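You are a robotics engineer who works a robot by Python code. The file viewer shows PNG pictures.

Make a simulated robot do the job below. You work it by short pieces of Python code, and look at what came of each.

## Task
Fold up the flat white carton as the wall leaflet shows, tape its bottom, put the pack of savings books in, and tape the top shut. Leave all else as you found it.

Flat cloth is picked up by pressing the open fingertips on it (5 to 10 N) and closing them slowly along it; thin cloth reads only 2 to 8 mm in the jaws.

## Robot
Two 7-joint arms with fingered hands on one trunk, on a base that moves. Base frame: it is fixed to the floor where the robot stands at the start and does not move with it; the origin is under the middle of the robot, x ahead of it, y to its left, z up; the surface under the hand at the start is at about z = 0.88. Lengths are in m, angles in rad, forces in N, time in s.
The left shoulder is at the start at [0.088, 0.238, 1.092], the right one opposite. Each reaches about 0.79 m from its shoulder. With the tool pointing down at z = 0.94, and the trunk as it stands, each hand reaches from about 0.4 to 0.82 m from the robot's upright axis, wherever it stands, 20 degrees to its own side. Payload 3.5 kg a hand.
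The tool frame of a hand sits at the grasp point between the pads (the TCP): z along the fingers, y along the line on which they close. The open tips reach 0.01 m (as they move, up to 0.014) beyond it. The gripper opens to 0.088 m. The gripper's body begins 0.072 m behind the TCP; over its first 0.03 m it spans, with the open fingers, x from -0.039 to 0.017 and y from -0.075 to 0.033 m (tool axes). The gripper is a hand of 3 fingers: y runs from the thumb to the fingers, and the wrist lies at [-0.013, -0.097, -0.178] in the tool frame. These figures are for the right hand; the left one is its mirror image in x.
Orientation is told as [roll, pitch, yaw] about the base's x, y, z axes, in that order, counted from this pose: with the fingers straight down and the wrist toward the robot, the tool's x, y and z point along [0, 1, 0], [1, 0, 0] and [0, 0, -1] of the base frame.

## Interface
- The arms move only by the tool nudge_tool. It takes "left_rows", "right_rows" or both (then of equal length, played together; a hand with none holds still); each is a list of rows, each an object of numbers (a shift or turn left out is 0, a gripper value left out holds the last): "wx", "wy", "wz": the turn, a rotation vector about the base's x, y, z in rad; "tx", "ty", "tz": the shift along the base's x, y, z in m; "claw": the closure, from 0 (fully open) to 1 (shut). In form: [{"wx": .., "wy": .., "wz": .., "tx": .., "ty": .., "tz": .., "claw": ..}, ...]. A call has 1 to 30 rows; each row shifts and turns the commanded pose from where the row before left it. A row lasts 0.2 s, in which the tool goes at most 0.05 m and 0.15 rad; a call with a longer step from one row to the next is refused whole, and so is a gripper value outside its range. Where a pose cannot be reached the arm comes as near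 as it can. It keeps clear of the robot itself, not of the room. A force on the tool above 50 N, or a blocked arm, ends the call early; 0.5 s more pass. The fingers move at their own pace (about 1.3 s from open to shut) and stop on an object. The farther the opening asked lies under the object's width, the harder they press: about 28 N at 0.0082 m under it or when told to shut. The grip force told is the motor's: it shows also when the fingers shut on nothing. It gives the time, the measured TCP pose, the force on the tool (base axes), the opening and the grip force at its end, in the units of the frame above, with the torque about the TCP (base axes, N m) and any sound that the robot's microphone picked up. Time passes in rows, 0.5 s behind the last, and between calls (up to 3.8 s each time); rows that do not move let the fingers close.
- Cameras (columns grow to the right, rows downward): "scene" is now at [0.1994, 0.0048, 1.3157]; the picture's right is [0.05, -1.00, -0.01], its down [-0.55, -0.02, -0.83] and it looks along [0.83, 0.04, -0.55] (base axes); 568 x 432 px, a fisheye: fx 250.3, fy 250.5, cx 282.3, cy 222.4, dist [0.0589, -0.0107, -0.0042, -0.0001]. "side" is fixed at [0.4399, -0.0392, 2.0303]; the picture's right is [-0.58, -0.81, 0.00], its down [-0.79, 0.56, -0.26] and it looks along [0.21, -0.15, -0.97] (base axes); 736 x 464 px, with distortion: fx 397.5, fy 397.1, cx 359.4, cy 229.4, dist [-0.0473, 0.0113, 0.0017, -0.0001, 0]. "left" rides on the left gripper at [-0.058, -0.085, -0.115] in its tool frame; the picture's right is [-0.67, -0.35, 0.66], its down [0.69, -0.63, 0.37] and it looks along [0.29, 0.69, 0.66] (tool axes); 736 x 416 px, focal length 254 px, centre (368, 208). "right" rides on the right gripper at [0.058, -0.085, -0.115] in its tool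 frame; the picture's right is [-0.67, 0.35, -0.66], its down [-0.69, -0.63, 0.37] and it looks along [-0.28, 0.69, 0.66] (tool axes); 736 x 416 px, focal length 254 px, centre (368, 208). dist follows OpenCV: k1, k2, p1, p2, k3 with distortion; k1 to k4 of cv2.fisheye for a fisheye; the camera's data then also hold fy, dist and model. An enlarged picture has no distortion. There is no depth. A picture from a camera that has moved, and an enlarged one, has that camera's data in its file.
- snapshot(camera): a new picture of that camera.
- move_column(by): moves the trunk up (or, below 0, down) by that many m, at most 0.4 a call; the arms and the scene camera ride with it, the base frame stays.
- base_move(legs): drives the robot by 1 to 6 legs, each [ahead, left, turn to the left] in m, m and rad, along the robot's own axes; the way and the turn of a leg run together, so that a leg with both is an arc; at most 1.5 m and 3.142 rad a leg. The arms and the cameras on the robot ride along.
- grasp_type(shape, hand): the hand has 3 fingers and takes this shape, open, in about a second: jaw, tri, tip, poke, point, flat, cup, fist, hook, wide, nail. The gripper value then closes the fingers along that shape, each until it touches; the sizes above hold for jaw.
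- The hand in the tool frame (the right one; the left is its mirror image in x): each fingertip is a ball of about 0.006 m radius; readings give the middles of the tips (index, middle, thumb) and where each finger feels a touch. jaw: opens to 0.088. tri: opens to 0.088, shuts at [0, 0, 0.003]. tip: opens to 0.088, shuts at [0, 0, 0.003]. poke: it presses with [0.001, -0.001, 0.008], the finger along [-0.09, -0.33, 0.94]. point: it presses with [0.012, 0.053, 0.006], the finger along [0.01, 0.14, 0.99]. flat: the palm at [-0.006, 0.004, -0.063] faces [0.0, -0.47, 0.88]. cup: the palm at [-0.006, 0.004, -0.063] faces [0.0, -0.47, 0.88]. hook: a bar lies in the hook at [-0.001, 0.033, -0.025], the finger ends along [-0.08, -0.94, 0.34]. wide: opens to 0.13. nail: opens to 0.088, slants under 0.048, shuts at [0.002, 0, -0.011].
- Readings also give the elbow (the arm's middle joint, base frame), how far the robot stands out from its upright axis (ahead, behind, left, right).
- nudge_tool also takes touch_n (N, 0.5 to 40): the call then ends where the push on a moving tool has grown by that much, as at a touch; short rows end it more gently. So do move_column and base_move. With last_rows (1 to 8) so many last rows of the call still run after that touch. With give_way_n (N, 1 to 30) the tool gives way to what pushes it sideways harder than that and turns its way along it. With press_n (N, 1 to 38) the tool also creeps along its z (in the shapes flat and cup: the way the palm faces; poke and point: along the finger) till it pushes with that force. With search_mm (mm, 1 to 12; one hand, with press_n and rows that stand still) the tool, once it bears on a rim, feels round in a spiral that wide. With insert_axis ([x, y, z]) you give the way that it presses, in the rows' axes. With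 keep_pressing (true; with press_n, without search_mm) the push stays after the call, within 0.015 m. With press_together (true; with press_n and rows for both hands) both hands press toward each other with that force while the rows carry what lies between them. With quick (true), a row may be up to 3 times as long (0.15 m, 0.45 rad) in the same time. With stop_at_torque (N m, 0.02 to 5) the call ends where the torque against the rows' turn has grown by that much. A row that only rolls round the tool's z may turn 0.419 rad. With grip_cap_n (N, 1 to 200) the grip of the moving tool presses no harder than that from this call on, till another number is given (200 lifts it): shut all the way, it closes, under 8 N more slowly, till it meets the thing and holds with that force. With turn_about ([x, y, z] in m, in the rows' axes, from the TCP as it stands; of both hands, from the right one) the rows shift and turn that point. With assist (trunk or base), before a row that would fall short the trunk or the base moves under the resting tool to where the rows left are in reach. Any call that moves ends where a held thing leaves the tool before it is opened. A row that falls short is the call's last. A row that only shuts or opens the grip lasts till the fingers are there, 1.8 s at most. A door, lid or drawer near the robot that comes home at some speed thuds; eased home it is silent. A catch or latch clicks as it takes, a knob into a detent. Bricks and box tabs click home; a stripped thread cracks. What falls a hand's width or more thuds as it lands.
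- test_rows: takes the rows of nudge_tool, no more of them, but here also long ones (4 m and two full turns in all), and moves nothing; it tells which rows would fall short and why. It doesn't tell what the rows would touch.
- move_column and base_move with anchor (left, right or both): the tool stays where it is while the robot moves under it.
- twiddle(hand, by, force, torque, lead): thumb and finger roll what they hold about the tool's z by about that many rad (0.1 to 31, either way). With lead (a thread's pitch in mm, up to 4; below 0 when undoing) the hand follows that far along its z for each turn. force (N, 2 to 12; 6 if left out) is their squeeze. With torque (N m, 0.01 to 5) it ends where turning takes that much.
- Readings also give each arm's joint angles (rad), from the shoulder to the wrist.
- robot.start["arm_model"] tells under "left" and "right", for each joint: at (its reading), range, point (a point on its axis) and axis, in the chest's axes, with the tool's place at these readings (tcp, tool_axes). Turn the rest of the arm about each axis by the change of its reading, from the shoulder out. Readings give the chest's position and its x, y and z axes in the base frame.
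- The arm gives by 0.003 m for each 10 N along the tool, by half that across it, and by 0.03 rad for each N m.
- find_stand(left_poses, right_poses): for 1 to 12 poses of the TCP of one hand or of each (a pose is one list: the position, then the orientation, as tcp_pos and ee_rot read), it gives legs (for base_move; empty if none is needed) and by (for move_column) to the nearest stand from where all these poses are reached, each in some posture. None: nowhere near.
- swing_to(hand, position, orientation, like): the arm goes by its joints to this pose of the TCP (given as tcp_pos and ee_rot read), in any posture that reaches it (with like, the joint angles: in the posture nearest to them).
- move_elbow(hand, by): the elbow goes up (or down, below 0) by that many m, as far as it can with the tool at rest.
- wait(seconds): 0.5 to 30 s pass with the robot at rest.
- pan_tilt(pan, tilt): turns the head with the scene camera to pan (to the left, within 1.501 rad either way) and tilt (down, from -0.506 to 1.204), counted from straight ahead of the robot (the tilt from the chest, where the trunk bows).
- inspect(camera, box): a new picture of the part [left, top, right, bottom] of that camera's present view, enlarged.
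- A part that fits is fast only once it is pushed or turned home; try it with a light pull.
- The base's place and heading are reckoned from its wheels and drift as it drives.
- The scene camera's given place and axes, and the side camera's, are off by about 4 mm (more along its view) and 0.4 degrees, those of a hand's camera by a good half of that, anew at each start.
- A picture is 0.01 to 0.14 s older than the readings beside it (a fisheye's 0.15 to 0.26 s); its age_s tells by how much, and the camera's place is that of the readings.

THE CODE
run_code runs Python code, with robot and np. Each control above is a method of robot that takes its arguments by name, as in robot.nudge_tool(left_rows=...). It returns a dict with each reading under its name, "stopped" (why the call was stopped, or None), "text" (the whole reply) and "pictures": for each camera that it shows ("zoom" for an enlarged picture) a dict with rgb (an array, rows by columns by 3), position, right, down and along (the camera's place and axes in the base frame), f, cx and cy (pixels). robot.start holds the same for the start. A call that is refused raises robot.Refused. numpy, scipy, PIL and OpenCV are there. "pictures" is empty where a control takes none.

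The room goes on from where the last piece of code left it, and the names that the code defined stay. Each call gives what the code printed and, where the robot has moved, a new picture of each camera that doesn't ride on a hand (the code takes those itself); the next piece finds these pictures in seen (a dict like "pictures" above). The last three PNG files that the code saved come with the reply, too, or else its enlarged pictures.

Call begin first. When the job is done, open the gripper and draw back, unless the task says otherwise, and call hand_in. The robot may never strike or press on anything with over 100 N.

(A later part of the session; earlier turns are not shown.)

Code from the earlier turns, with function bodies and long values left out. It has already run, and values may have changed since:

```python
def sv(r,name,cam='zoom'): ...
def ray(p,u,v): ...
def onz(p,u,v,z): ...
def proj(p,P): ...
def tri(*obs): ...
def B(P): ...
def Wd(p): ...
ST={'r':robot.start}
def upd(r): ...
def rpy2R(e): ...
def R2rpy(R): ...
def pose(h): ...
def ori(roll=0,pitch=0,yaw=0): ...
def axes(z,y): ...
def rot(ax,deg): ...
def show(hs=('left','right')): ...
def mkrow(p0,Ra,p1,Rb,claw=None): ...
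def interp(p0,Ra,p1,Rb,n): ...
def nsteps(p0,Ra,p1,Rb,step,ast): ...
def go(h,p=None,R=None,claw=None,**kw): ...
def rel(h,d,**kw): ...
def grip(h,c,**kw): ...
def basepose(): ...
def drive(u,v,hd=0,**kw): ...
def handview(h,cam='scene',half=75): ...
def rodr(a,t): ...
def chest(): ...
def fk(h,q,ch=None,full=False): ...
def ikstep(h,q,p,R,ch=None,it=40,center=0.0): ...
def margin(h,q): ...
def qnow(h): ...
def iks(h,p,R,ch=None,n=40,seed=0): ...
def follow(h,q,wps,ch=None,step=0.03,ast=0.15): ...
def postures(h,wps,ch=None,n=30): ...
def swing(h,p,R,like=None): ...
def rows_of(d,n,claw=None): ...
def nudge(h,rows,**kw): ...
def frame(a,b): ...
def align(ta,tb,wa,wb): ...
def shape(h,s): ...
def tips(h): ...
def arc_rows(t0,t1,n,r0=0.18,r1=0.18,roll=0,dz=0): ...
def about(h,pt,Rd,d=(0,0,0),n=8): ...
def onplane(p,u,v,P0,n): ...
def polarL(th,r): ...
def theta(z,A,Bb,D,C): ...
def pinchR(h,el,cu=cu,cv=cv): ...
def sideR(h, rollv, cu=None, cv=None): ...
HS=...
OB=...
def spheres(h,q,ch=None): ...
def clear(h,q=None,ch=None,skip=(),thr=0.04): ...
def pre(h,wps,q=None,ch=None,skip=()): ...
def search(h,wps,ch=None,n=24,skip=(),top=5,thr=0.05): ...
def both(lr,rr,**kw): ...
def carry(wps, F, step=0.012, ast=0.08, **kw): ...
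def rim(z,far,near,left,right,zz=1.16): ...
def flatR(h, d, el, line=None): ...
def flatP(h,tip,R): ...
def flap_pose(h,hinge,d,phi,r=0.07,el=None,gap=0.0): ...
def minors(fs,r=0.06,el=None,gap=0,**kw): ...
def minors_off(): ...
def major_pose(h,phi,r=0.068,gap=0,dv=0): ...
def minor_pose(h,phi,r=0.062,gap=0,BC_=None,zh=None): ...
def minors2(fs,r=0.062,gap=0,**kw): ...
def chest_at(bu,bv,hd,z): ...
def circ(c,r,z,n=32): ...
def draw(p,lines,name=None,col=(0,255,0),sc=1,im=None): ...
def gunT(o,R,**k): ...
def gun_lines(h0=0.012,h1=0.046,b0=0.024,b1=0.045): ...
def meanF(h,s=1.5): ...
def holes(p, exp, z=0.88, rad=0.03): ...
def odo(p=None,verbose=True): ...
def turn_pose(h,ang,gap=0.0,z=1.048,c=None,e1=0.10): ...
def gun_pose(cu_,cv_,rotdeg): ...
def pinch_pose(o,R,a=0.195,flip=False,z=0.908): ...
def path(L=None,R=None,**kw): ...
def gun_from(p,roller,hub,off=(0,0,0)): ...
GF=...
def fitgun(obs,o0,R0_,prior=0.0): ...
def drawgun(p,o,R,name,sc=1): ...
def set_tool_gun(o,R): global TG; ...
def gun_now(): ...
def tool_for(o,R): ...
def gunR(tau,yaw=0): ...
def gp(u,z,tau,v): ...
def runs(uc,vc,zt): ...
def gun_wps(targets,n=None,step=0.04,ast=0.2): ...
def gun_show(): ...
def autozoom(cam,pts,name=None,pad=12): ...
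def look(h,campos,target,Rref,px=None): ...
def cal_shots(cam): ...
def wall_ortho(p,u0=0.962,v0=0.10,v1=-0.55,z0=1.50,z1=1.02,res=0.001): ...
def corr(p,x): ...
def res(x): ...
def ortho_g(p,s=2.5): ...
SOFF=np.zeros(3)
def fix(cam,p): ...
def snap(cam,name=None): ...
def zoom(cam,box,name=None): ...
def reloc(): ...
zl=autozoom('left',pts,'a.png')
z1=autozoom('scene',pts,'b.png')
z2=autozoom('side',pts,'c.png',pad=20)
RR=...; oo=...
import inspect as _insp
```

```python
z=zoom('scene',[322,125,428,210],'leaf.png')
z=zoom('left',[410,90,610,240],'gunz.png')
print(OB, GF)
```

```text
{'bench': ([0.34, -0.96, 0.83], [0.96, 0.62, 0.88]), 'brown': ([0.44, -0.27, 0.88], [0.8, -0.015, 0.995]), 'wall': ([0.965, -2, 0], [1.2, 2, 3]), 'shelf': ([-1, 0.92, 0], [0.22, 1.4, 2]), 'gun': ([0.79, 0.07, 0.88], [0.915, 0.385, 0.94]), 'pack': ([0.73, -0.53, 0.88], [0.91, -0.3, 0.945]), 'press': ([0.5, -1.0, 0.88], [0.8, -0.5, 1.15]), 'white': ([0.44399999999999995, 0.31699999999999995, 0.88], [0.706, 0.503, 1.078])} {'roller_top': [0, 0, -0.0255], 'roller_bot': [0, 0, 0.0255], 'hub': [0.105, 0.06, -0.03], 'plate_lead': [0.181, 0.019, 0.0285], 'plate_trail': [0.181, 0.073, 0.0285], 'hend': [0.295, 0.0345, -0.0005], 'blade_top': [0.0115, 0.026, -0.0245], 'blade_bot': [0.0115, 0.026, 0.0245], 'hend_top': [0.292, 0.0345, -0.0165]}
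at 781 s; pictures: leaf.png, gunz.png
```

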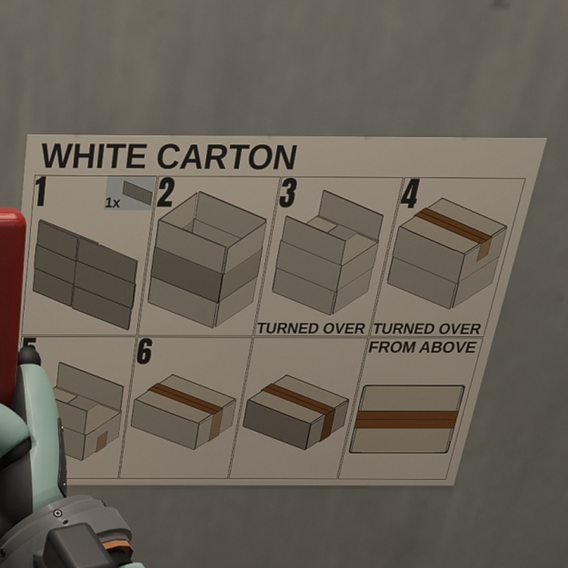

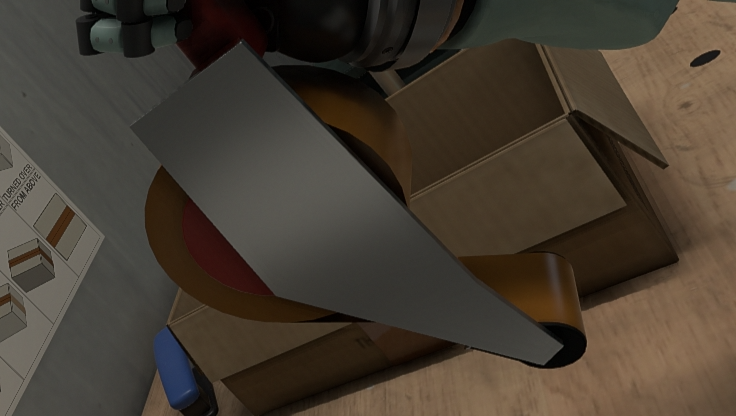

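```python
print(chest(), qnow('right').round(2), qnow('left').round(2))
uc,vc,zt=0.568,0.408,1.076
chA=chest_at(0.08,0.35,np.radians(12),1.17); chB=chest_at(-0.09,0.35,np.radians(12),1.17)
r1,r2=runs(uc,vc,zt)
print('A'); res=search('right',r1,chA,skip=('gun','white'))
print('B'); res=search('right',r2,chB,skip=('gun','white'))
print('lift'); q=pre('right',[gp(0.50,1.15,-10,0.184)],skip=('gun',))
for du in (-0.02,-0.06,-0.1):
    print(du);res=search('left',[(np.array([uc+du,vc,1.14]),ori(0,0,-90)),(np.array([uc+du,vc,1.085]),ori(0,0,-90))],chA,skip=('gun','white'),top=2)
```

```text
(array([-0.1238,  0.2583,  1.157 ]), array([[ 0.9906, -0.0094,  0.1359],
       [ 0.0092,  1.    ,  0.0018],
       [-0.1359, -0.0005,  0.9907]])) [ 1.08  0.24 -0.18  1.35  2.13 -0.04 -0.31] [ 1.48  0.76 -0.42  0.93  2.2  -1.41 -0.26]
A
B
right err 0.000 m 0.40 [ 1.83  0.18 -1.57  0.43  1.84  0.66  1.07] elb [0.27 0.2  1.21] -> [ 1.45  0.56 -1.37  1.83  1.42  1.42 -0.27] {}
right err 0.000 m 0.40 [ 1.91  0.17 -1.94  0.43 -0.64 -0.74 -1.63] elb [0.27 0.21 1.22] -> [ 1.75  0.58 -1.7   1.83 -0.55 -1.81 -2.32] {}
right err 0.000 m 0.38 [ 1.78  0.18 -1.33  0.43 -1.2  -0.59 -1.79] elb [0.27 0.2  1.2 ] -> [ 1.52  0.58 -1.44  1.83 -0.83 -1.51 -2.54] {}
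right err 0.000 m 0.23 [ 1.63  0.01 -0.24  0.42  0.33  0.34  1.39] elb [0.26 0.22 1.17] -> [ 0.71 -0.08 -0.46  1.8   0.22  0.24  0.87] {}
right err 0.000 m 0.05 [ 1.68 -0.17  0.75  0.42 -1.23  0.43  1.97] elb [0.25 0.25 1.17] -> [ 0.66 -0.2  -0.37  1.79 -0.51  0.25  1.51] {}
lift
right err 0.000 margin 0.37 q [ 1.57  0.61 -0.77  1.07  2.49  0.22  0.02] {}
-0.02
left err 0.000 m 0.79 [ 2.11  1.04 -1.7   1.66 -0.93  1.12  2.05] elb [0.37 0.72 1.34] -> [ 2.01  1.03 -1.72  1.72 -0.96  0.99  2.08] {}
left err 0.000 m 0.80 [ 1.49  0.84 -0.74  1.64 -1.81  1.74  2.18] elb [0.42 0.72 1.19] -> [ 1.37  0.84 -0.77  1.71 -1.84  1.64  2.2 ] {}
-0.06
left err 0.000 m 0.61 [ 2.15  1.12 -1.71  1.84 -0.94  1.04  2.16] elb [0.36 0.74 1.35] -> [ 2.06  1.1  -1.75  1.9  -0.98  0.9   2.2 ] {}
left err 0.000 m 0.63 [ 1.46  0.9  -0.72  1.82 -1.78  1.7   2.32] elb [0.41 0.74 1.19] -> [ 1.34  0.9  -0.76  1.89 -1.83  1.6   2.33] {}
-0.1
left err 0.000 m 0.47 [ 1.29  0.74 -0.44  1.98  2.39 -2.    0.54] elb [0.42 0.71 1.13] -> [ 1.15  0.72 -0.47  2.04  2.26 -1.95  0.46] {}
left err 0.000 m 0.46 [ 1.44  0.95 -0.7   1.99 -1.74  1.65  2.46] elb [0.4  0.75 1.19] -> [ 1.32  0.95 -0.75  2.05 -1.81  1.55  2.47] {}
at 781 s; pictures: none, as the robot has not moved
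```

```python
def wristd(h,p,R,ch):
    w=p+R@(np.array([-0.013,-0.097,-0.178])*([1,1,1] if h=='right' else [-1,1,1]))
    sh=fk(h,qnow(h),ch,True)[2][1]
    return np.linalg.norm(w-sh),w,sh
for st in [(0.08,0.35,12,1.17),(0.08,0.42,12,1.17),(0.08,0.42,20,1.17),(0.08,0.42,20,1.22),(0.08,0.48,12,1.2),(0.08,0.48,0,1.2)]:
    ch=chest_at(st[0],st[1],np.radians(st[2]),st[3])
    print(st,[round(wristd('right',*w,ch)[0],3) for w in r1],'L',round(wristd('left',np.array([uc-0.04,vc,1.085]),ori(0,0,-90),ch)[0],3), wristd('right',*r1[0],ch)[1:])
print(ST['r']['text'])
```

```text
(0.08, 0.35, 12, 1.17) [np.float64(0.605), np.float64(0.602), np.float64(0.586), np.float64(0.576), np.float64(0.556), np.float64(0.439)] L 0.41 (array([0.7032, 0.3412, 1.2332]), array([0.146 , 0.1126, 1.1742]))
(0.08, 0.42, 12, 1.17) [np.float64(0.582), np.float64(0.58), np.float64(0.562), np.float64(0.552), np.float64(0.531), np.float64(0.407)] L 0.429 (array([0.7032, 0.3412, 1.2332]), array([0.146 , 0.1826, 1.1742]))
(0.08, 0.42, 20, 1.17) [np.float64(0.582), np.float64(0.579), np.float64(0.562), np.float64(0.551), np.float64(0.53), np.float64(0.407)] L 0.43 (array([0.7032, 0.3412, 1.2332]), array([0.1466, 0.1828, 1.1742]))
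(0.08, 0.42, 20, 1.22) [np.float64(0.594), np.float64(0.598), np.float64(0.581), np.float64(0.567), np.float64(0.545), np.float64(0.422)] L 0.438 (array([0.7032, 0.3412, 1.2332]), array([0.1303, 0.1827, 1.2274]))
(0.08, 0.48, 12, 1.2) [np.float64(0.576), np.float64(0.577), np.float64(0.56), np.float64(0.547), np.float64(0.525), np.float64(0.396)] L 0.458 (array([0.7032, 0.3412, 1.2332]), array([0.1362, 0.2426, 1.2062]))
(0.08, 0.48, 0, 1.2) [np.float64(0.577), np.float64(0.578), np.float64(0.561), np.float64(0.548), np.float64(0.525), np.float64(0.397)] L 0.457 (array([0.7032, 0.3412, 1.2332]), array([0.1354, 0.2424, 1.2062]))
t: 780.7
left_tcp_pos: [0.6534, 0.1754, 1.2071]
left_ee_rot: [-0.061, -0.569, -1.4]
left_force: [0.1, -0.2, -0.5]
left_mean force: [-0.19, -0.07, 0.21]
left_moment: [-0.02, 0.03, -0.02]
left_width: 0.0878
left_grip_force: 0.0
left_shape: jaw
left_fingertips: [[-0.0052, 0.0498, 0.0027], [0.0091, 0.05, 0.0031], [-0.0002, -0.0504, 0.001]]
left_joint angles: [1.485, 0.764, -0.424, 0.934, 2.201, -1.407, -0.26]
left_elbow: [0.4259, 0.4884, 1.1713]
right_tcp_pos: [0.5904, 0.0121, 1.2586]
right_ee_rot: [1.937, -0.565, -0.958]
right_force: [-0.5, -0.3, -3.9]
right_mean force: [-0.39, -0.17, -4.15]
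right_moment: [0.19, -0.11, -0.05]
right_width: 0.0
right_grip_force: 0.1
right_shape: fist
right_fingertips: [[0.0032, -0.0138, -0.0377], [-0.0078, -0.0135, -0.0382], [0.0196, 0.0102, -0.0147]]
right_touch: [[0.0043, -0.0122, -0.0391], [-0.0085, -0.0132, -0.04], [0.0107, -0.018, -0.0415]]
right_joint angles: [1.08, 0.244, -0.185, 1.347, 2.126, -0.038, -0.309]
right_elbow: [0.1809, -0.0619, 1.0055]
trunk travel left (down, up): [-0.233, 0.222]
robot x, y, heading: [-0.0303, 0.2918, -0.386]
stands out: [0.717, 0.263, 0.426, 0.316]
chest position: [-0.016, 0.286, 1.157]
chest axes: [[0.9194, -0.369, -0.1359], [0.3724, 0.9281, -0.0005], [0.1263, -0.0501, 0.9907]]
head pan, tilt: [0.002, 0.298]
stops so far: 1, the hardest at 53 N
at 781 s; pictures: none, as the robot has not moved
```

```python
chA=chest_at(0.085,0.47,np.radians(10),1.157); chB=chest_at(-0.10,0.42,np.radians(10),1.157)
print('A'); res=search('right',r1,chA,skip=('gun','white'),top=3)
print('B'); res=search('right',r2,chB,skip=('gun','white'),top=3)
for du in (-0.03,-0.07):
    print(du);res=search('left',[(np.array([uc+du,vc,1.14]),ori(0,0,-90)),(np.array([uc+du,vc,1.085]),ori(0,0,-90))],chA,skip=('gun','white'),top=4)
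print('present left q ->'); pre('left',[(np.array([uc-0.05,vc,1.16]),ori(0,0,-90))],skip=('gun',))
def hh(qr,ql,ch):
    A=spheres('right',qr,ch);Bq=spheres('left',ql,ch)
    D=np.linalg.norm(A[:,None,:3]-Bq[None,:,:3],axis=2)-A[:,None,3]-Bq[None,:,3]
    return round(float(D.min()),3),np.unravel_index(D.argmin(),D.shape)
print(HS)
```

```text
A
right err 0.000 m 0.53 [ 1.71  0.58 -1.2   0.86 -0.8  -0.26 -2.31] elb [0.46 0.2  1.2 ] -> [ 1.69  1.03 -1.36  1.95 -0.3  -1.09 -2.47] {}
right err 0.000 m 0.56 [ 1.8   0.61 -1.45  0.86  2.16  0.35  0.93] elb [0.45 0.2  1.22] -> [ 1.75  1.03 -1.43  1.95  2.24  1.12  0.12] {}
right err 0.000 m 0.46 [ 1.48  0.34 -0.37  0.84  0.77 -0.18  1.57] elb [0.46 0.23 1.13] -> [ 0.95  0.06 -0.07  1.91  0.43 -0.65  1.59] {'bench': (0.038, 7)}
B
right err 0.000 m 0.52 [ 1.82  0.45 -1.53  0.73  1.83  0.67  1.01] elb [0.27 0.19 1.21] -> [ 1.43  0.8  -1.34  1.97  1.42  1.39 -0.17] {}
right err 0.000 m 0.52 [ 1.94  0.43 -1.91  0.73 -0.67 -0.81 -1.62] elb [0.27 0.21 1.24] -> [ 1.73  0.81 -1.69  1.97 -0.65 -1.74 -2.28] {}
right err 0.000 m 0.54 [ 1.59  0.34 -0.79  0.72  1.28  0.34  1.02] elb [0.28 0.2  1.15] -> [ 0.82  0.33 -0.56  1.95  1.19  0.41  0.14] {}
-0.03
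left err 0.000 m 0.67 [ 2.3   0.74 -1.81  1.54 -0.74  0.96  2.2 ] elb [0.4  0.74 1.36] -> [ 2.22  0.72 -1.84  1.61 -0.76  0.81  2.24] {}
left err 0.000 m 0.64 [ 1.46  0.26 -0.39  1.51  2.15 -2.23  0.54] elb [0.45 0.69 1.12] -> [ 1.33  0.25 -0.43  1.58  2.03 -2.15  0.46] {}
left err 0.000 m 0.64 [ 1.58  0.47 -0.67  1.52 -2.11  1.84  2.33] elb [0.46 0.73 1.16] -> [ 1.47  0.47 -0.72  1.59 -2.14  1.75  2.36] {}
left err 0.000 m 0.37 [ 1.97  0.73 -1.31  1.54  2.49 -1.24 -0.04] elb [0.43 0.76 1.28] -> [ 1.84  0.72 -1.31  1.61  2.33 -1.16 -0.03] {}
-0.07
left err 0.000 m 0.68 [ 1.47  0.35 -0.49  1.69  2.18 -2.1   0.62] elb [0.46 0.71 1.12] -> [ 1.33  0.34 -0.53  1.76  2.05 -2.04  0.55] {}
left err 0.000 m 0.59 [ 2.38  0.78 -1.84  1.71 -0.71  0.84  2.3 ] elb [0.38 0.75 1.38] -> [ 2.31  0.75 -1.89  1.78 -0.72  0.68  2.35] {}
left err 0.000 m 0.53 [ 1.54  0.47 -0.63  1.69 -2.16  1.88  2.45] elb [0.46 0.73 1.15] -> [ 1.42  0.47 -0.69  1.76 -2.2   1.8   2.48] {}
left err 0.000 m 0.38 [ 2.05  0.8  -1.39  1.71  2.48 -1.1   0.01] elb [0.42 0.78 1.31] -> [ 1.93  0.78 -1.4   1.78  2.31 -1.01  0.03] {}
present left q ->
left err 0.053 margin 0.26 q [ 1.75  0.31  0.73  0.47  1.22 -2.55 -0.37] {}
[[-0.013 -0.097 -0.178  0.052]
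 [-0.013 -0.06  -0.128  0.04 ]
 [-0.008 -0.035 -0.095  0.026]
 [-0.004 -0.008 -0.078  0.024]
 [ 0.     0.015 -0.062  0.018]
 [ 0.    -0.03  -0.06   0.018]
 [ 0.062 -0.094 -0.124  0.024]]
at 781 s; pictures: none, as the robot has not moved
```

```python
r=path(R=gun_wps([([0.48,0.184,1.16],gunR(-10))]),step=0.025,ast=0.08)
r=upd(robot.move_elbow(hand='right',by=0.15));print(r['stopped'],qnow('right').round(2));show();gun_show()
print(clear('right'),clear('left'))
```

```text
right p [0.5754 0.2304 1.3752] rpy [106.5 -21.7 -28.8] F [ 0.4  1.1 -3.6] M [ 0.19 -0.03  0.01] w 0.0 g 0.0 elb [ 0.23 -0.06  1.18]
  >> right_touch: [[0.0045, -0.0122, -0.0395], [-0.0083, -0.0124, -0.0399], [0.0102, -0.0178, -0.041]] | right joints allow a turn about the tool's z of: [0.175, -0.175] | stops so far: 1, the hardest at 53 N
None [ 2.22  0.76 -2.09  1.2   2.27  0.8   1.05]
left p [0.5363 0.411  1.207 ] rpy [ -3.4 -32.8 -57.7] F [ 0.  -0.9 -0.1] M [-0.   -0.07 -0.01] w 0.0878 g 0.2 elb [0.21 0.62 1.17]
right p [0.5758 0.2313 1.3753] rpy [106.5 -21.9 -28.8] F [-0.3 -0.1 -4. ] M [ 0.21 -0.11  0.01] w 0.0 g 0.1 elb [ 0.19 -0.03  1.33]
  >> right_touch: [[0.0031, -0.012, -0.0393], [-0.0082, -0.0129, -0.0398], [0.0106, -0.0182, -0.0414]] | stops so far: 1, the hardest at 53 N
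gun roller [0.4851 0.1842 1.1605] tau -9.7 c [-0.002  1.     0.004]
{} {}
at 785 s; pictures: scene, side
```

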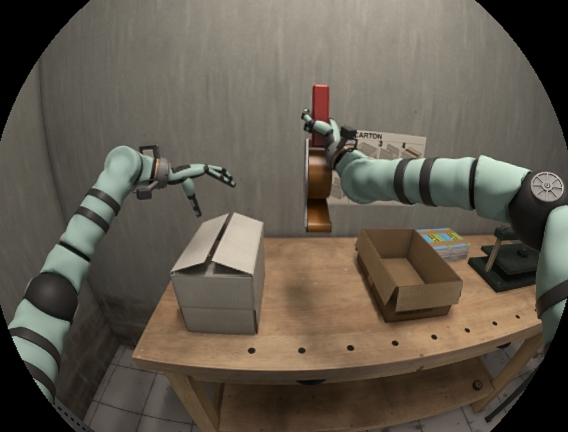

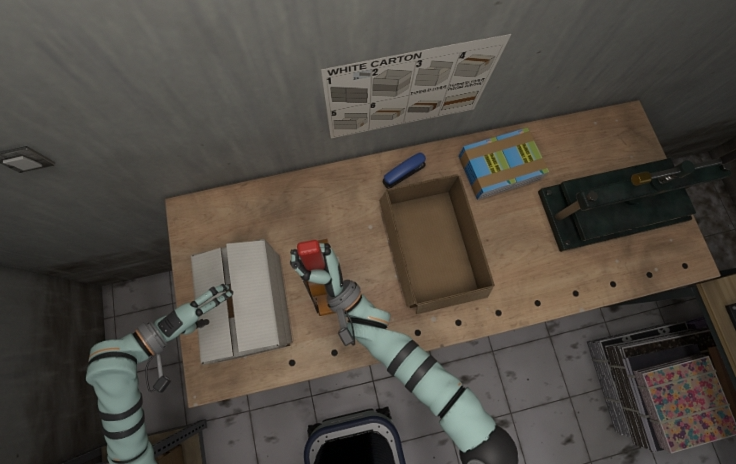

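```python
r=drive(0.08,0.47,np.radians(10))
r=upd(robot.pan_tilt(pan=-0.25,tilt=0.45))
show();gun_show();print(chest()[0]);reloc()
ps=snap('scene','s_scene.png')
```

```text
base [0.0361 0.4268 0.009 ] stopped in leg 2: the robot was blocked (right hand on something outside, ahead, 1.36 m up); the commanded pose is now the measured one
left p [0.7158 0.5838 1.2072] rpy [ -3.4 -32.8 -57.8] F [-0.8  0.   0. ] M [ 0.03  0.01 -0.01] w 0.0878 g 0.2 elb [0.39 0.79 1.17]
right p [0.7538 0.4047 1.3729] rpy [106.8 -21.5 -29. ] F [-0.2 -1.1 -3.5] M [ 0.18 -0.04  0.  ] w 0.0 g 0.1 elb [0.37 0.14 1.33]
  >> right_touch: [[0.0044, -0.0123, -0.0393], [-0.0079, -0.0129, -0.0401], [0.01, -0.0182, -0.0409]] | stops so far: 2, the hardest at 53 N
gun roller [0.6624 0.3595 1.158 ] tau -9.9 c [0.    1.    0.012]
[0.0557 0.4316 1.1535]
reloc [0, 1, 2, 3, 4] shift at work place [-0.0007 -0.0012] deg 0.05 max res 0.5 mm
at 802 s; pictures: scene, side, s_scene.png
```

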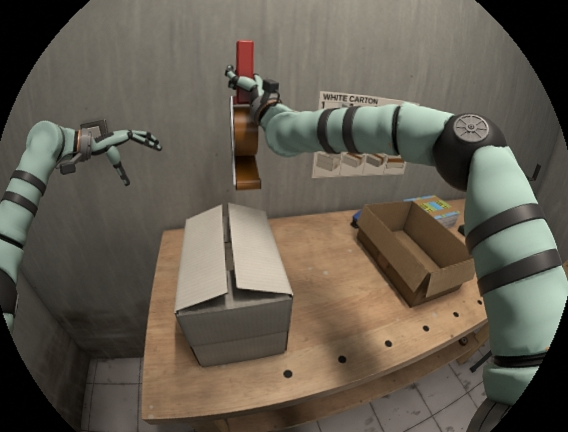

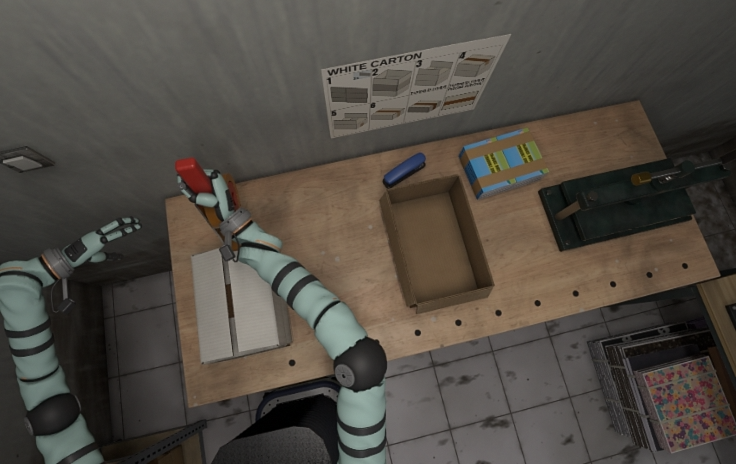

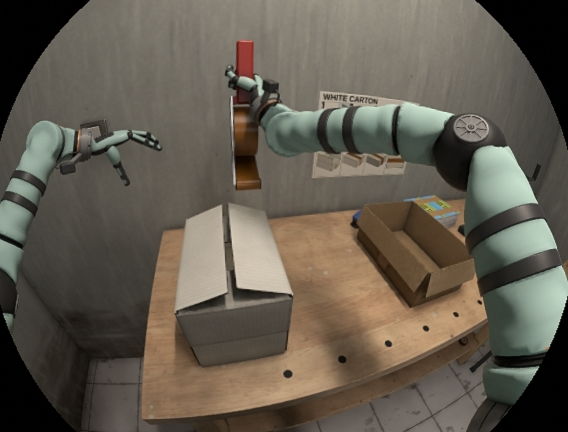

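```python
r=drive(0.085,0.48,basepose()[2])
show();gun_show();print(chest()[0]);reloc()
o,R=gun_now()
p=autozoom('scene',[o+R@np.array(GF[k]) for k in GF],pad=20)
drawgun(p,o,R,'g1.png')
```

```text
base [0.0521 0.4416 0.009 ] stopped in leg 1: the robot was blocked (right hand on something outside, ahead, 1.35 m up); the commanded pose is now the measured one
left p [0.7264 0.5957 1.2065] rpy [ -3.4 -32.8 -57.9] F [-0.5 -1.3 -0.4] M [0.01 0.   0.01] w 0.0878 g 0.1 elb [0.4  0.8  1.17]
right p [0.763  0.4151 1.3719] rpy [107.6 -21.4 -29.3] F [ 0.3  0.3 -4.3] M [ 0.16 -0.08 -0.05] w 0.0 g 0.0 elb [0.38 0.15 1.33]
  >> right_touch: [[0.0041, -0.0125, -0.0393], [-0.0078, -0.0132, -0.0401], [0.0098, -0.0177, -0.0411]] | stops so far: 3, the hardest at 53 N | stopped in leg 1: the robot was blocked (right hand on something outside, ahead, 1.35 m up); the commanded pose is now the measured one
gun roller [0.6726 0.3725 1.156 ] tau -9.6 c [-0.     1.     0.024]
[0.0663 0.4428 1.1532]
reloc [0, 1, 2, 3, 4] shift at work place [ 0.0005 -0.0006] deg 0.06 max res 1.3 mm
at 806 s; pictures: scene, side, g1.png
```

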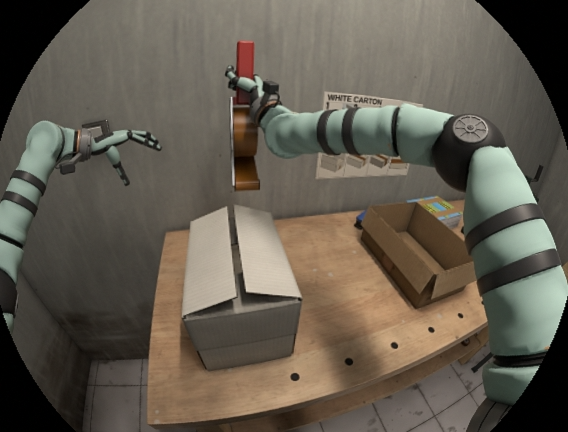

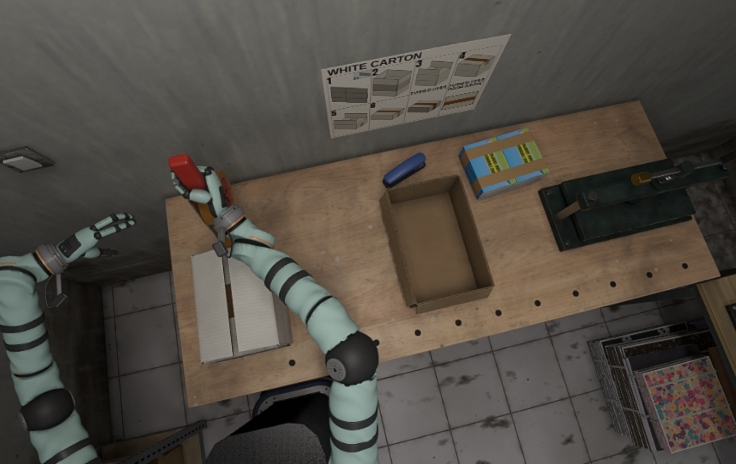

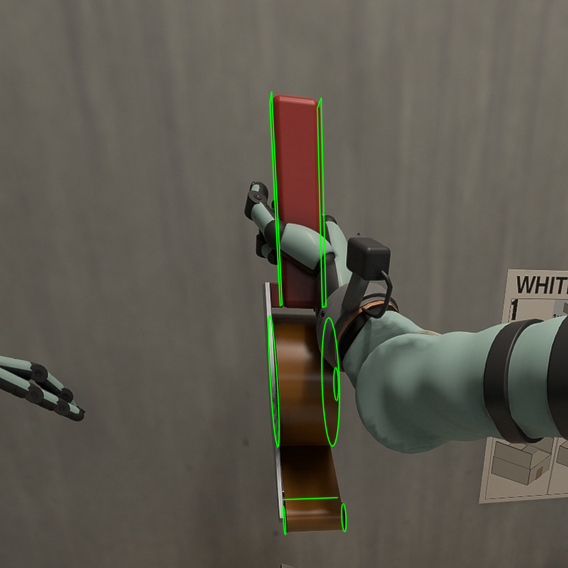

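```python
r=upd(robot.wait(seconds=0.5));print(basepose());show();t0=r['t']
r=drive(0.085,0.48,basepose()[2],anchor='both')
show();gun_show();print(chest()[0],r['t']-t0)
```

```text
(np.float64(0.05206402749925812), np.float64(0.4415573088972218), np.float64(0.008953752446729801))
left p [0.7268 0.5959 1.2062] rpy [ -3.4 -32.8 -57.8] F [-1.   0.  -0.5] M [ 0.02 -0.01 -0.01] w 0.0878 g 0.0 elb [0.4  0.8  1.17]
right p [0.7635 0.4153 1.3717] rpy [107.6 -21.4 -29.3] F [ 0.   0.7 -4.1] M [ 0.18 -0.04  0.01] w 0.0 g 0.1 elb [0.38 0.15 1.33]
  >> left_mean force: [0.2, 0.18, -0.14] | right_mean force: [0.07, -0.16, -4.25] | right_touch: [[0.0037, -0.0127, -0.0388], [-0.0082, -0.0134, -0.04], [0.0106, -0.0186, -0.0401]] | stops so far: 3, the hardest at 53 N
base [0.0522 0.4418 0.009 ] stopped in leg 1: the robot was blocked (right hand on something outside, ahead, 1.35 m up); the commanded pose is now the measured one
left p [0.7254 0.5951 1.2058] rpy [ -3.4 -32.8 -57.8] F [-0.3 -0.5  0.3] M [ 0.03 -0.01  0.01] w 0.0878 g 0.1 elb [0.4  0.8  1.17]
right p [0.7641 0.4143 1.3706] rpy [108.1 -21.2 -29.6] F [-0.4 -0.2 -4.4] M [ 0.19 -0.05 -0.01] w 0.0 g 0.0 elb [0.38 0.15 1.32]
  >> right_touch: [[0.0044, -0.0124, -0.0395], [-0.0075, -0.0129, -0.0396], [0.0099, -0.0183, -0.041]] | stops so far: 4, the hardest at 53 N | stopped in leg 1: the robot was blocked (right hand on something outside, ahead, 1.35 m up); the commanded pose is now the measured one
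gun roller [0.6737 0.3739 1.1543] tau -9.6 c [0.002 0.999 0.033]
[0.0675 0.4443 1.155 ] 4.7999999999999545
at 811 s; pictures: scene, side
```

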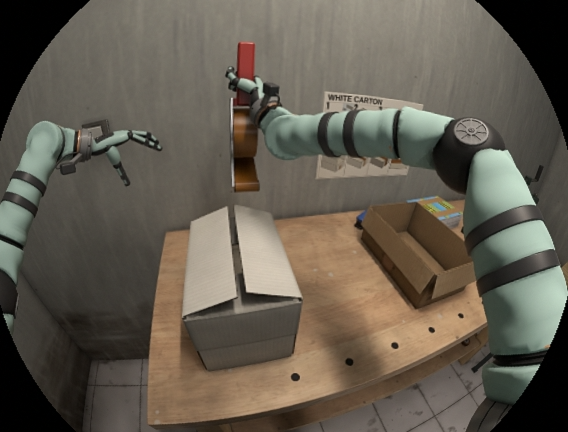

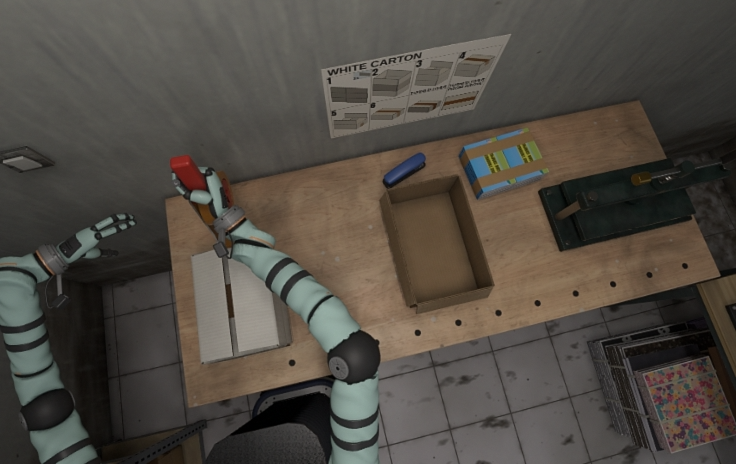

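```python
r=upd(robot.pan_tilt(pan=0.1,tilt=1.2))
pdn=snap('scene','down.png')
print(r['text'])
z=zoom('side',[150,330,350,464],'basez.png')
print('old left-leg pixels:')
```

```text
t: 812.5
left_tcp_pos: [0.8974, 0.2738, 1.2058]
left_ee_rot: [-0.059, -0.572, -1.399]
left_force: [-0.7, -0.7, 0.6]
left_moment: [0.01, 0.02, -0.01]
left_width: 0.0878
left_grip_force: 0.1
left_shape: jaw
left_fingertips: [[-0.0052, 0.0498, 0.0027], [0.0091, 0.05, 0.0031], [-0.0002, -0.0504, 0.001]]
left_joint angles: [1.478, 0.761, -0.405, 0.951, 2.185, -1.41, -0.248]
left_elbow: [0.6735, 0.5851, 1.1681]
right_tcp_pos: [0.8646, 0.0918, 1.3708]
right_ee_rot: [1.887, -0.37, -0.907]
right_force: [0.6, -0.2, -4.1]
right_moment: [0.15, -0.15, -0.01]
right_width: 0.0
right_grip_force: 0.1
right_shape: fist
right_fingertips: [[0.0029, -0.0124, -0.0366], [-0.0084, -0.0129, -0.0389], [0.0188, 0.0113, -0.0131]]
right_touch: [[0.0033, -0.0114, -0.0388], [-0.0082, -0.0128, -0.04], [0.0093, -0.0172, -0.0418]]
right_joint angles: [2.192, 0.775, -2.044, 1.225, 2.278, 0.838, 1.004]
right_elbow: [0.4107, -0.0043, 1.325]
trunk travel left (down, up): [-0.231, 0.223]
robot x, y, heading: [0.2167, 0.3886, -0.382]
stands out: [0.733, 0.253, 0.426, 0.373]
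chest position: [0.2317, 0.3851, 1.155]
chest axes: [[0.9192, -0.3689, -0.1376], [0.3724, 0.9281, -0.0004], [0.1278, -0.0509, 0.9905]]
head pan, tilt: [0.099, 1.201]
stops so far: 4, the hardest at 53 N
old left-leg pixels:
at 813 s; pictures: scene, side, down.png, basez.png
```

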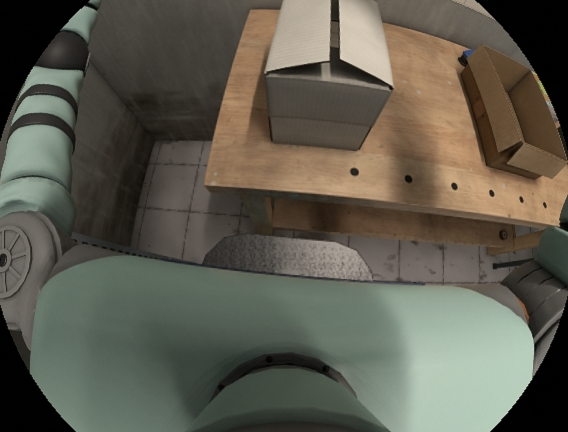

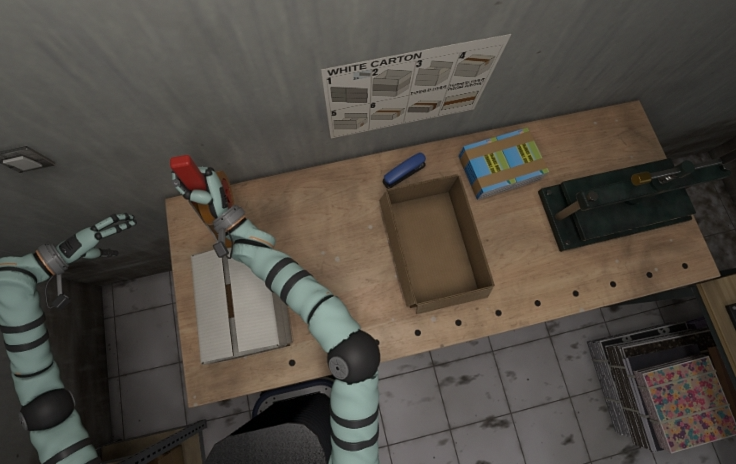

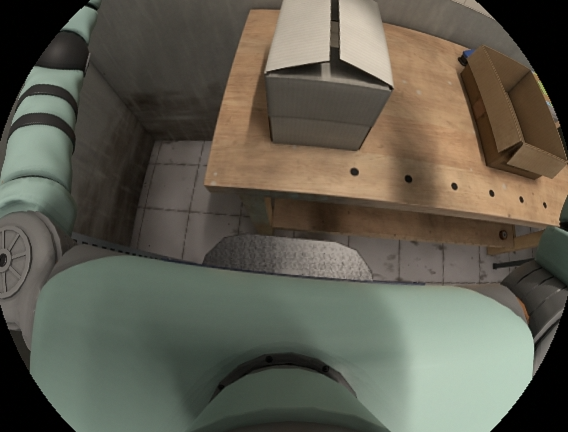

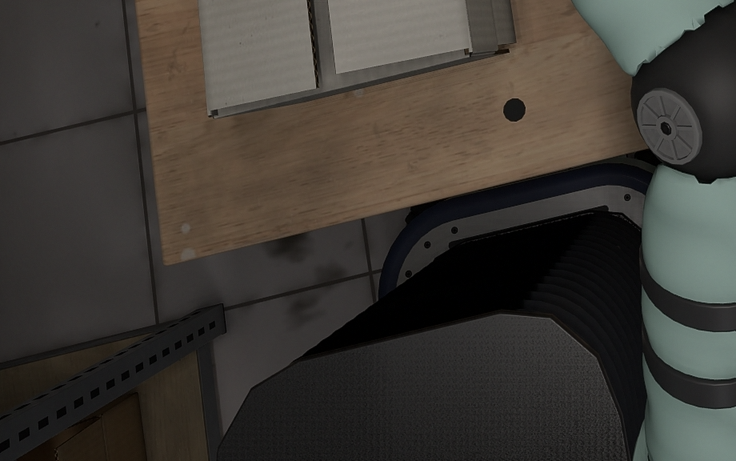

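```python
z2=zoom('scene',[190,170,390,300],'downz.png')
print(B(np.array(pdn['position'])))
for uv in [(505,313),(553,318),(305,357)]:
    print('side',uv,[onz(z,*uv,zz).round(3) for zz in (0.7,0.8,0.9)])
for uv in [(237,236),(341,243),(300,238)]:
    print('scene',uv,[onz(pdn,*uv,zz).round(3) for zz in (0.7,0.8,0.9)])
for uv in [(420,208),(520,178),(600,162),(380,290)]:
    print('side base',uv,[onz(z,*uv,zz).round(3) for zz in (0.1,0.2,0.3)])
```

```text
[0.1633 0.4492 1.3295]
side (505, 313) [array([0.343, 0.292, 0.7  ]), array([0.35 , 0.267, 0.8  ]), array([0.358, 0.242, 0.9  ])]
side (553, 318) [array([0.314, 0.257, 0.7  ]), array([0.324, 0.235, 0.8  ]), array([0.333, 0.213, 0.9  ])]
side (305, 357) [array([0.415, 0.463, 0.7  ]), array([0.417, 0.426, 0.8  ]), array([0.419, 0.388, 0.9  ])]
scene (237, 236) [array([0.46 , 0.437, 0.7  ]), array([0.438, 0.424, 0.8  ]), array([0.416, 0.41 , 0.9  ])]
scene (341, 243) [array([0.368, 0.185, 0.7  ]), array([0.361, 0.212, 0.8  ]), array([0.353, 0.238, 0.9  ])]
scene (300, 238) [array([0.411, 0.283, 0.7  ]), array([0.397, 0.294, 0.8  ]), array([0.383, 0.305, 0.9  ])]
side base (420, 208) [array([0.476, 0.467, 0.1  ]), array([0.474, 0.441, 0.2  ]), array([0.473, 0.414, 0.3  ])]
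side base (520, 178) [array([0.432, 0.333, 0.1  ]), array([0.432, 0.314, 0.2  ]), array([0.433, 0.295, 0.3  ])]
side base (600, 162) [array([0.387, 0.231, 0.1  ]), array([0.39 , 0.217, 0.2  ]), array([0.393, 0.203, 0.3  ])]
side base (380, 290) [array([0.418, 0.564, 0.1  ]), array([0.419, 0.533, 0.2  ]), array([0.42 , 0.502, 0.3  ])]
at 813 s; pictures: downz.png
```

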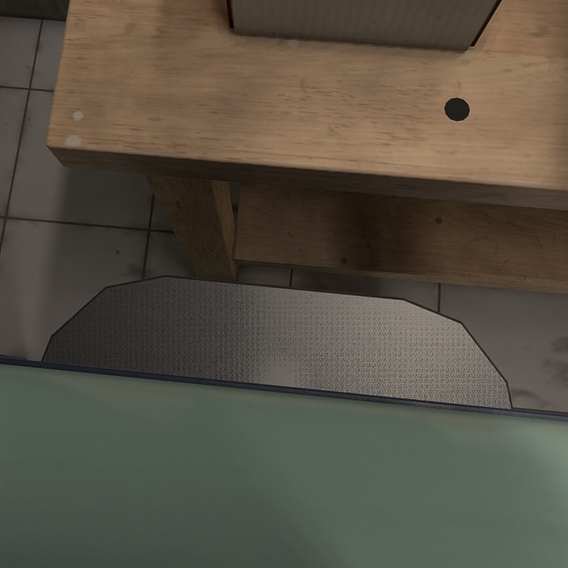

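```python
for a,b in [((505,313),(403,299)),((553,318),(462,322)),((305,357),(165,276)),((253,387),(107,287))]:
    X,e=tri((z,*a),(z2,*b));print(B(X).round(3),e)
for uv in [(420,208),(520,178),(600,162),(380,290)]:
    print('side base',uv,[B(onz(z,*uv,zz)).round(3) for zz in (0.1,0.2,0.3)])
for uv in [(238,260),(400,275),(560,290)]:
    print('shelf front lower edge',uv,[B(onz(z2,*uv,zz)).round(3) for zz in (0.15,0.25,0.35)])
for uv in [(148,176),(212,181),(232,275),(195,275)]:
    o,d=ray(z2,*uv);o=B(o);d=B(d);print('leg',uv,[(o+d*(uu-o[0])/d[0]).round(3) for uu in (0.36,0.38,0.40,0.42)])
```

```text
[0.238 0.362 0.892] [0.0008, 0.0008]
[0.226 0.324 0.897] [0.0001, 0.0001]
[0.237 0.524 0.886] [0.0005, 0.0005]
[0.225 0.562 0.893] [0.0014, 0.0014]
side base (420, 208) [array([0.262, 0.613, 0.1  ]), array([0.271, 0.588, 0.2  ]), array([0.279, 0.563, 0.3  ])]
side base (520, 178) [array([0.272, 0.472, 0.1  ]), array([0.28 , 0.455, 0.2  ]), array([0.288, 0.437, 0.3  ])]
side base (600, 162) [array([0.27 , 0.361, 0.1  ]), array([0.278, 0.349, 0.2  ]), array([0.286, 0.337, 0.3  ])]
side base (380, 290) [array([0.171, 0.681, 0.1  ]), array([0.184, 0.652, 0.2  ]), array([0.197, 0.624, 0.3  ])]
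shelf front lower edge (238, 260) [array([0.404, 0.52 , 0.15 ]), array([0.384, 0.514, 0.25 ]), array([0.363, 0.508, 0.35 ])]
shelf front lower edge (400, 275) [array([0.408, 0.225, 0.15 ]), array([0.388, 0.244, 0.25 ]), array([0.367, 0.263, 0.35 ])]
shelf front lower edge (560, 290) [array([ 0.412, -0.064,  0.15 ]), array([ 0.391, -0.02 ,  0.25 ]), array([0.37 , 0.023, 0.35 ])]
leg (148, 176) [array([0.36 , 0.582, 0.724]), array([0.38 , 0.596, 0.662]), array([0.4  , 0.609, 0.6  ]), array([0.42 , 0.623, 0.539])]
leg (212, 181) [array([0.36 , 0.519, 0.729]), array([0.38 , 0.526, 0.668]), array([0.4  , 0.533, 0.607]), array([0.42 , 0.541, 0.545])]
leg (232, 275) [array([0.36 , 0.522, 0.235]), array([0.38 , 0.53 , 0.124]), array([0.4  , 0.537, 0.013]), array([ 0.42 ,  0.545, -0.099])]
leg (195, 275) [array([0.36 , 0.589, 0.196]), array([0.38 , 0.603, 0.081]), array([ 0.4  ,  0.618, -0.034]), array([ 0.42 ,  0.632, -0.15 ])]
at 813 s; pictures: none, as the robot has not moved
```

```python
r=upd(robot.pan_tilt(pan=-0.1,tilt=0.45))
r=upd(robot.grasp_type(shape='fist',hand='left'));print(r['left_fingertips'],r['left_width'],r['left_grip_force'])
for c in (0.5,1.0):
    r=upd(robot.nudge_tool(left_rows=[{'claw':c}]));print(c,r['left_fingertips'],r['left_width'],r['left_grip_force'],r['t'],r['stopped'])
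r=upd(robot.nudge_tool(left_rows=[{},{},{}]));print(r['left_fingertips'],r['left_width'],r['left_grip_force'])
r=upd(robot.nudge_tool(left_rows=[{'claw':0}]));print(r['left_fingertips'],r['left_width'],r['left_grip_force'])
r=upd(robot.grasp_type(shape='jaw',hand='left'));print(r['left_fingertips'],r['left_width'],r['left_grip_force'])
```

```text
[[-0.0043, -0.0047, -0.045], [0.0081, -0.007, -0.044], [-0.018, 0.0183, -0.0168]] 0.0 0.0
0.5 [[-0.0031, -0.0043, -0.0485], [0.008, -0.0057, -0.0477], [-0.0166, 0.0144, -0.0169]] 0.0 0.1 821.0 None
1.0 [[-0.0031, -0.0043, -0.0485], [0.008, -0.0057, -0.0477], [-0.0166, 0.0144, -0.0169]] 0.0 0.0 821.4 None
[[-0.0031, -0.0043, -0.0485], [0.008, -0.0057, -0.0477], [-0.0166, 0.0144, -0.0169]] 0.0 0.0
[[-0.0031, -0.0043, -0.0485], [0.008, -0.0057, -0.0477], [-0.0166, 0.0144, -0.0169]] 0.0 0.0
[[-0.0051, 0.0463, 0.0028], [0.009, 0.0454, 0.0025], [-0.0017, -0.0474, 0.0021]] 0.0795 0.1
at 828 s; pictures: scene, side
```

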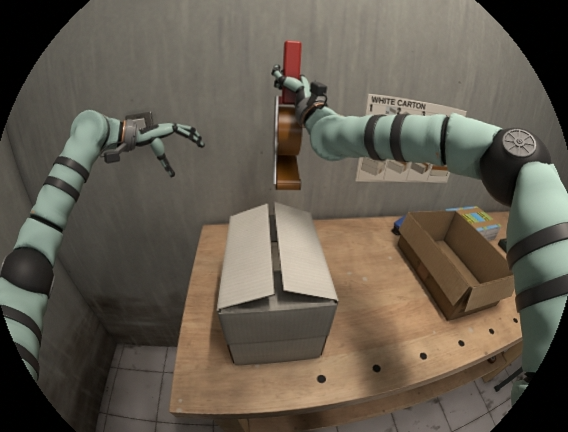

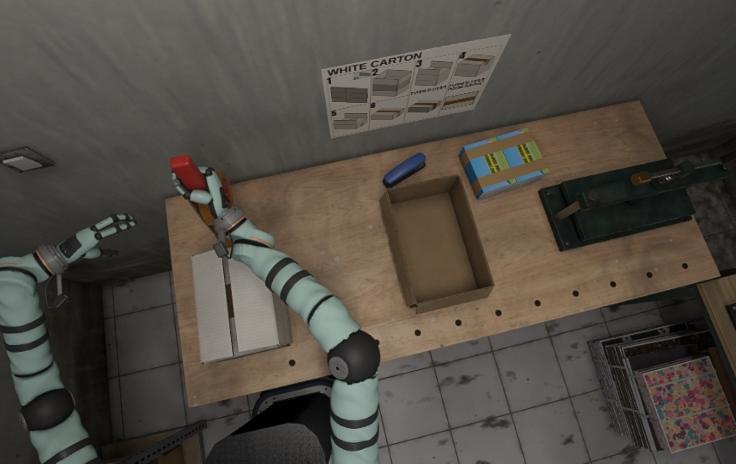

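```python
r=upd(robot.nudge_tool(right_rows=[{'claw':1.0},{},{},{}]));show(['right']);print(r['right_fingertips']);gun_show()
r=upd(robot.wait(seconds=1));show(['right']);print(r['right_fingertips'])
o,R=gun_now()
p=autozoom('scene',[o+R@np.array(GF[k]) for k in GF],pad=20)
drawgun(p,o,R,'g1.png')
```

```text
right p [0.7635 0.4145 1.3707] rpy [108.1 -21.2 -29.6] F [-0.1 -0.5 -0.2] M [ 0.18 -0.05  0.01] w 0.0 g 0.0 elb [0.38 0.15 1.33]
  >> left_mean force: [-0.04, 0.05, -0.06] | right_mean force: [0.01, 0.04, 0.08] | right_touch: [[0.0033, -0.0125, -0.0388], [-0.008, -0.013, -0.0398], [0.0095, -0.0171, -0.041]] | right joints allow a turn about the tool's z of: [1.745, -1.047] | stops so far: 4, the hardest at 53 N
[[0.0025, -0.0122, -0.0367], [-0.0084, -0.0129, -0.0389], [0.0189, 0.0112, -0.0138]]
gun roller [0.6732 0.3741 1.1544] tau -9.6 c [0.002 0.999 0.033]
right p [0.7635 0.4146 1.3708] rpy [108.1 -21.2 -29.6] F [0.3 0.6 0.2] M [ 0.19 -0.03  0.  ] w 0.0 g 0.1 elb [0.38 0.15 1.33]
  >> left_mean force: [-0.04, 0.07, 0.06] | right_mean force: [-0.06, 0.06, -0.11] | right_touch: [[0.0041, -0.0115, -0.0392], [-0.0079, -0.0136, -0.0391], [0.0105, -0.0186, -0.0414]] | stops so far: 4, the hardest at 53 N
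[[0.0025, -0.0122, -0.0367], [-0.0084, -0.0129, -0.0389], [0.0189, 0.0112, -0.0138]]
at 836 s; pictures: scene, side, g1.png
```

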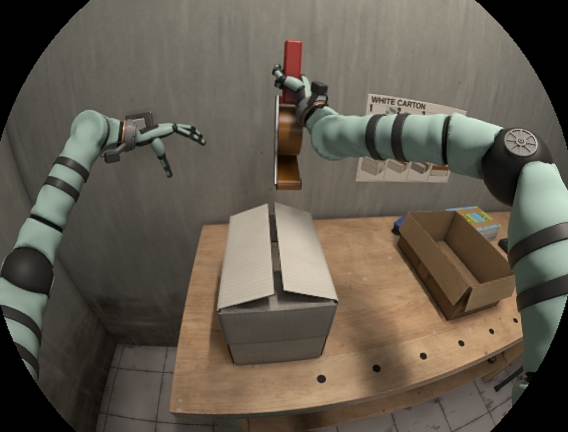

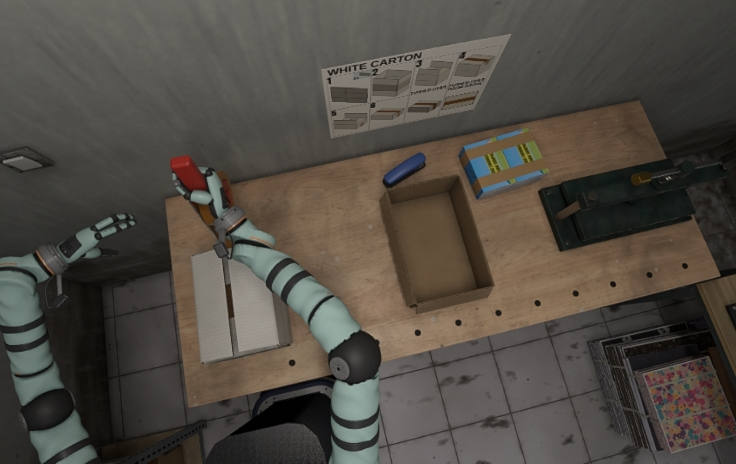

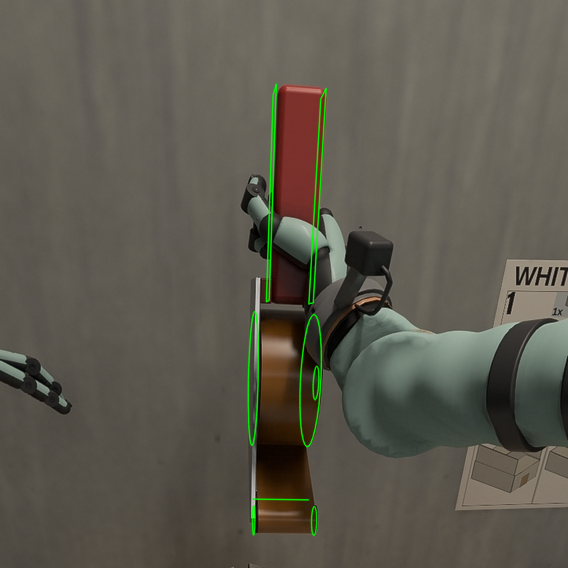

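```python
t0=ST['r']['t']
r=drive(0.08,0.475,basepose()[2],anchor='both')
show();gun_show();print(chest()[0],r['t']-t0);reloc()
```

```text
base [0.0784 0.4773 0.013 ] None
left p [0.7241 0.5949 1.2065] rpy [ -3.4 -32.8 -57.8] F [0.6 0.7 0.5] M [0. 0. 0.] w 0.0839 g 0.1 elb [0.42 0.84 1.15]
right p [0.7612 0.4138 1.3696] rpy [108.1 -21.2 -29.6] F [-0.   0.5 -3.1] M [ 0.17 -0.06 -0.01] w 0.0 g 0.1 elb [0.39 0.14 1.34]
  >> right_touch: [[0.0037, -0.012, -0.0393], [-0.0084, -0.013, -0.0397], [0.0103, -0.0185, -0.0409]] | stops so far: 4, the hardest at 53 N
gun roller [0.6708 0.3734 1.1533] tau -9.6 c [0.002 0.999 0.033]
[0.0946 0.4769 1.1546] 2.0
reloc [0, 1, 2, 3] shift at work place [ 0.0004 -0.0009] deg 0.03 max res 0.4 mm
at 838 s; pictures: scene, side
```

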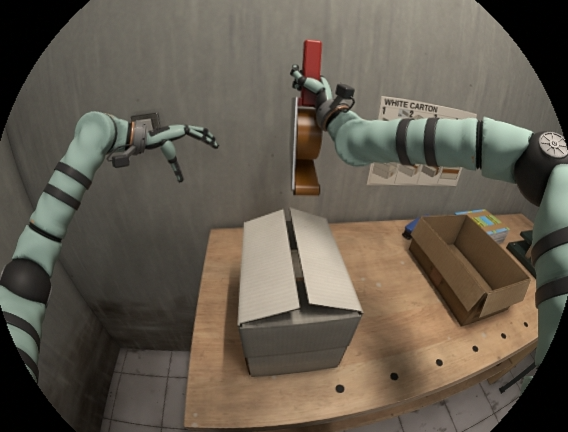

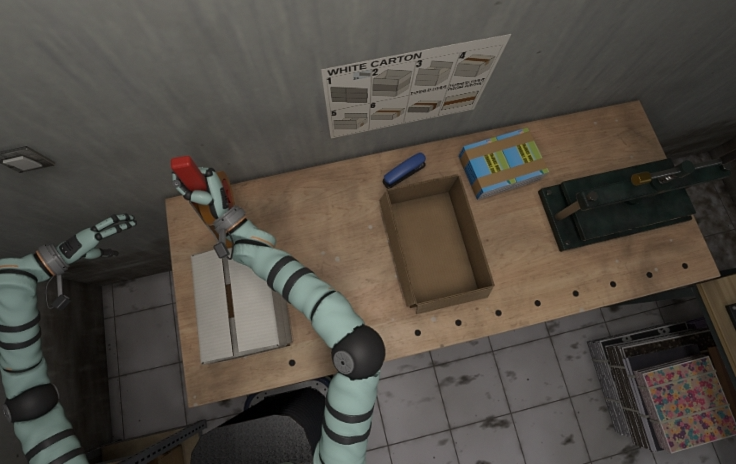

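```python
print(meanF('right'),meanF('left'))
zs=zoom('scene',[215,195,385,385],'c_scene.png')
zd=zoom('side',[170,230,310,375],'c_side.png')
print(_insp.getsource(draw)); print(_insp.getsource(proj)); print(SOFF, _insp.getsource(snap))
```

```text
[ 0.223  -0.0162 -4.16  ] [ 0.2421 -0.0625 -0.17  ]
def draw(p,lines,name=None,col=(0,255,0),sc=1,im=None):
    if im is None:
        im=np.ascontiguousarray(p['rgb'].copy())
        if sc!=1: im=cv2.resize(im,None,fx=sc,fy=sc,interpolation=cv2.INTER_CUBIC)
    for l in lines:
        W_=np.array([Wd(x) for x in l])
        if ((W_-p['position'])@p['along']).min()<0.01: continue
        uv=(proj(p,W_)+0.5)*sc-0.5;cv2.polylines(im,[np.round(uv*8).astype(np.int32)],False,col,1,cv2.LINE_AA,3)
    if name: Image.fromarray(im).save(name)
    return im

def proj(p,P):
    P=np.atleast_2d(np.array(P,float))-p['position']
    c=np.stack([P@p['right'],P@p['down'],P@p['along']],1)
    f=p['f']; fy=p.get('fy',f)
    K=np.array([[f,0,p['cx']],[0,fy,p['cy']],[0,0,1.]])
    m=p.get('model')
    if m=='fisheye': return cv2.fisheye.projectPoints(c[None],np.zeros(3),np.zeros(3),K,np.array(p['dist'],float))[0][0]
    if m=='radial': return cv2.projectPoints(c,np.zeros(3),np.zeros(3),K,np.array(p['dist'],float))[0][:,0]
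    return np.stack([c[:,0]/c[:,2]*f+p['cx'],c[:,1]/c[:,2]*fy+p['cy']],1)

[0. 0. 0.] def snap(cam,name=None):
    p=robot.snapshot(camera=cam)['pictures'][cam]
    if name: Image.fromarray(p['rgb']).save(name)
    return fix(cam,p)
at 841 s; pictures: scene, side, c_scene.png, c_side.png
```

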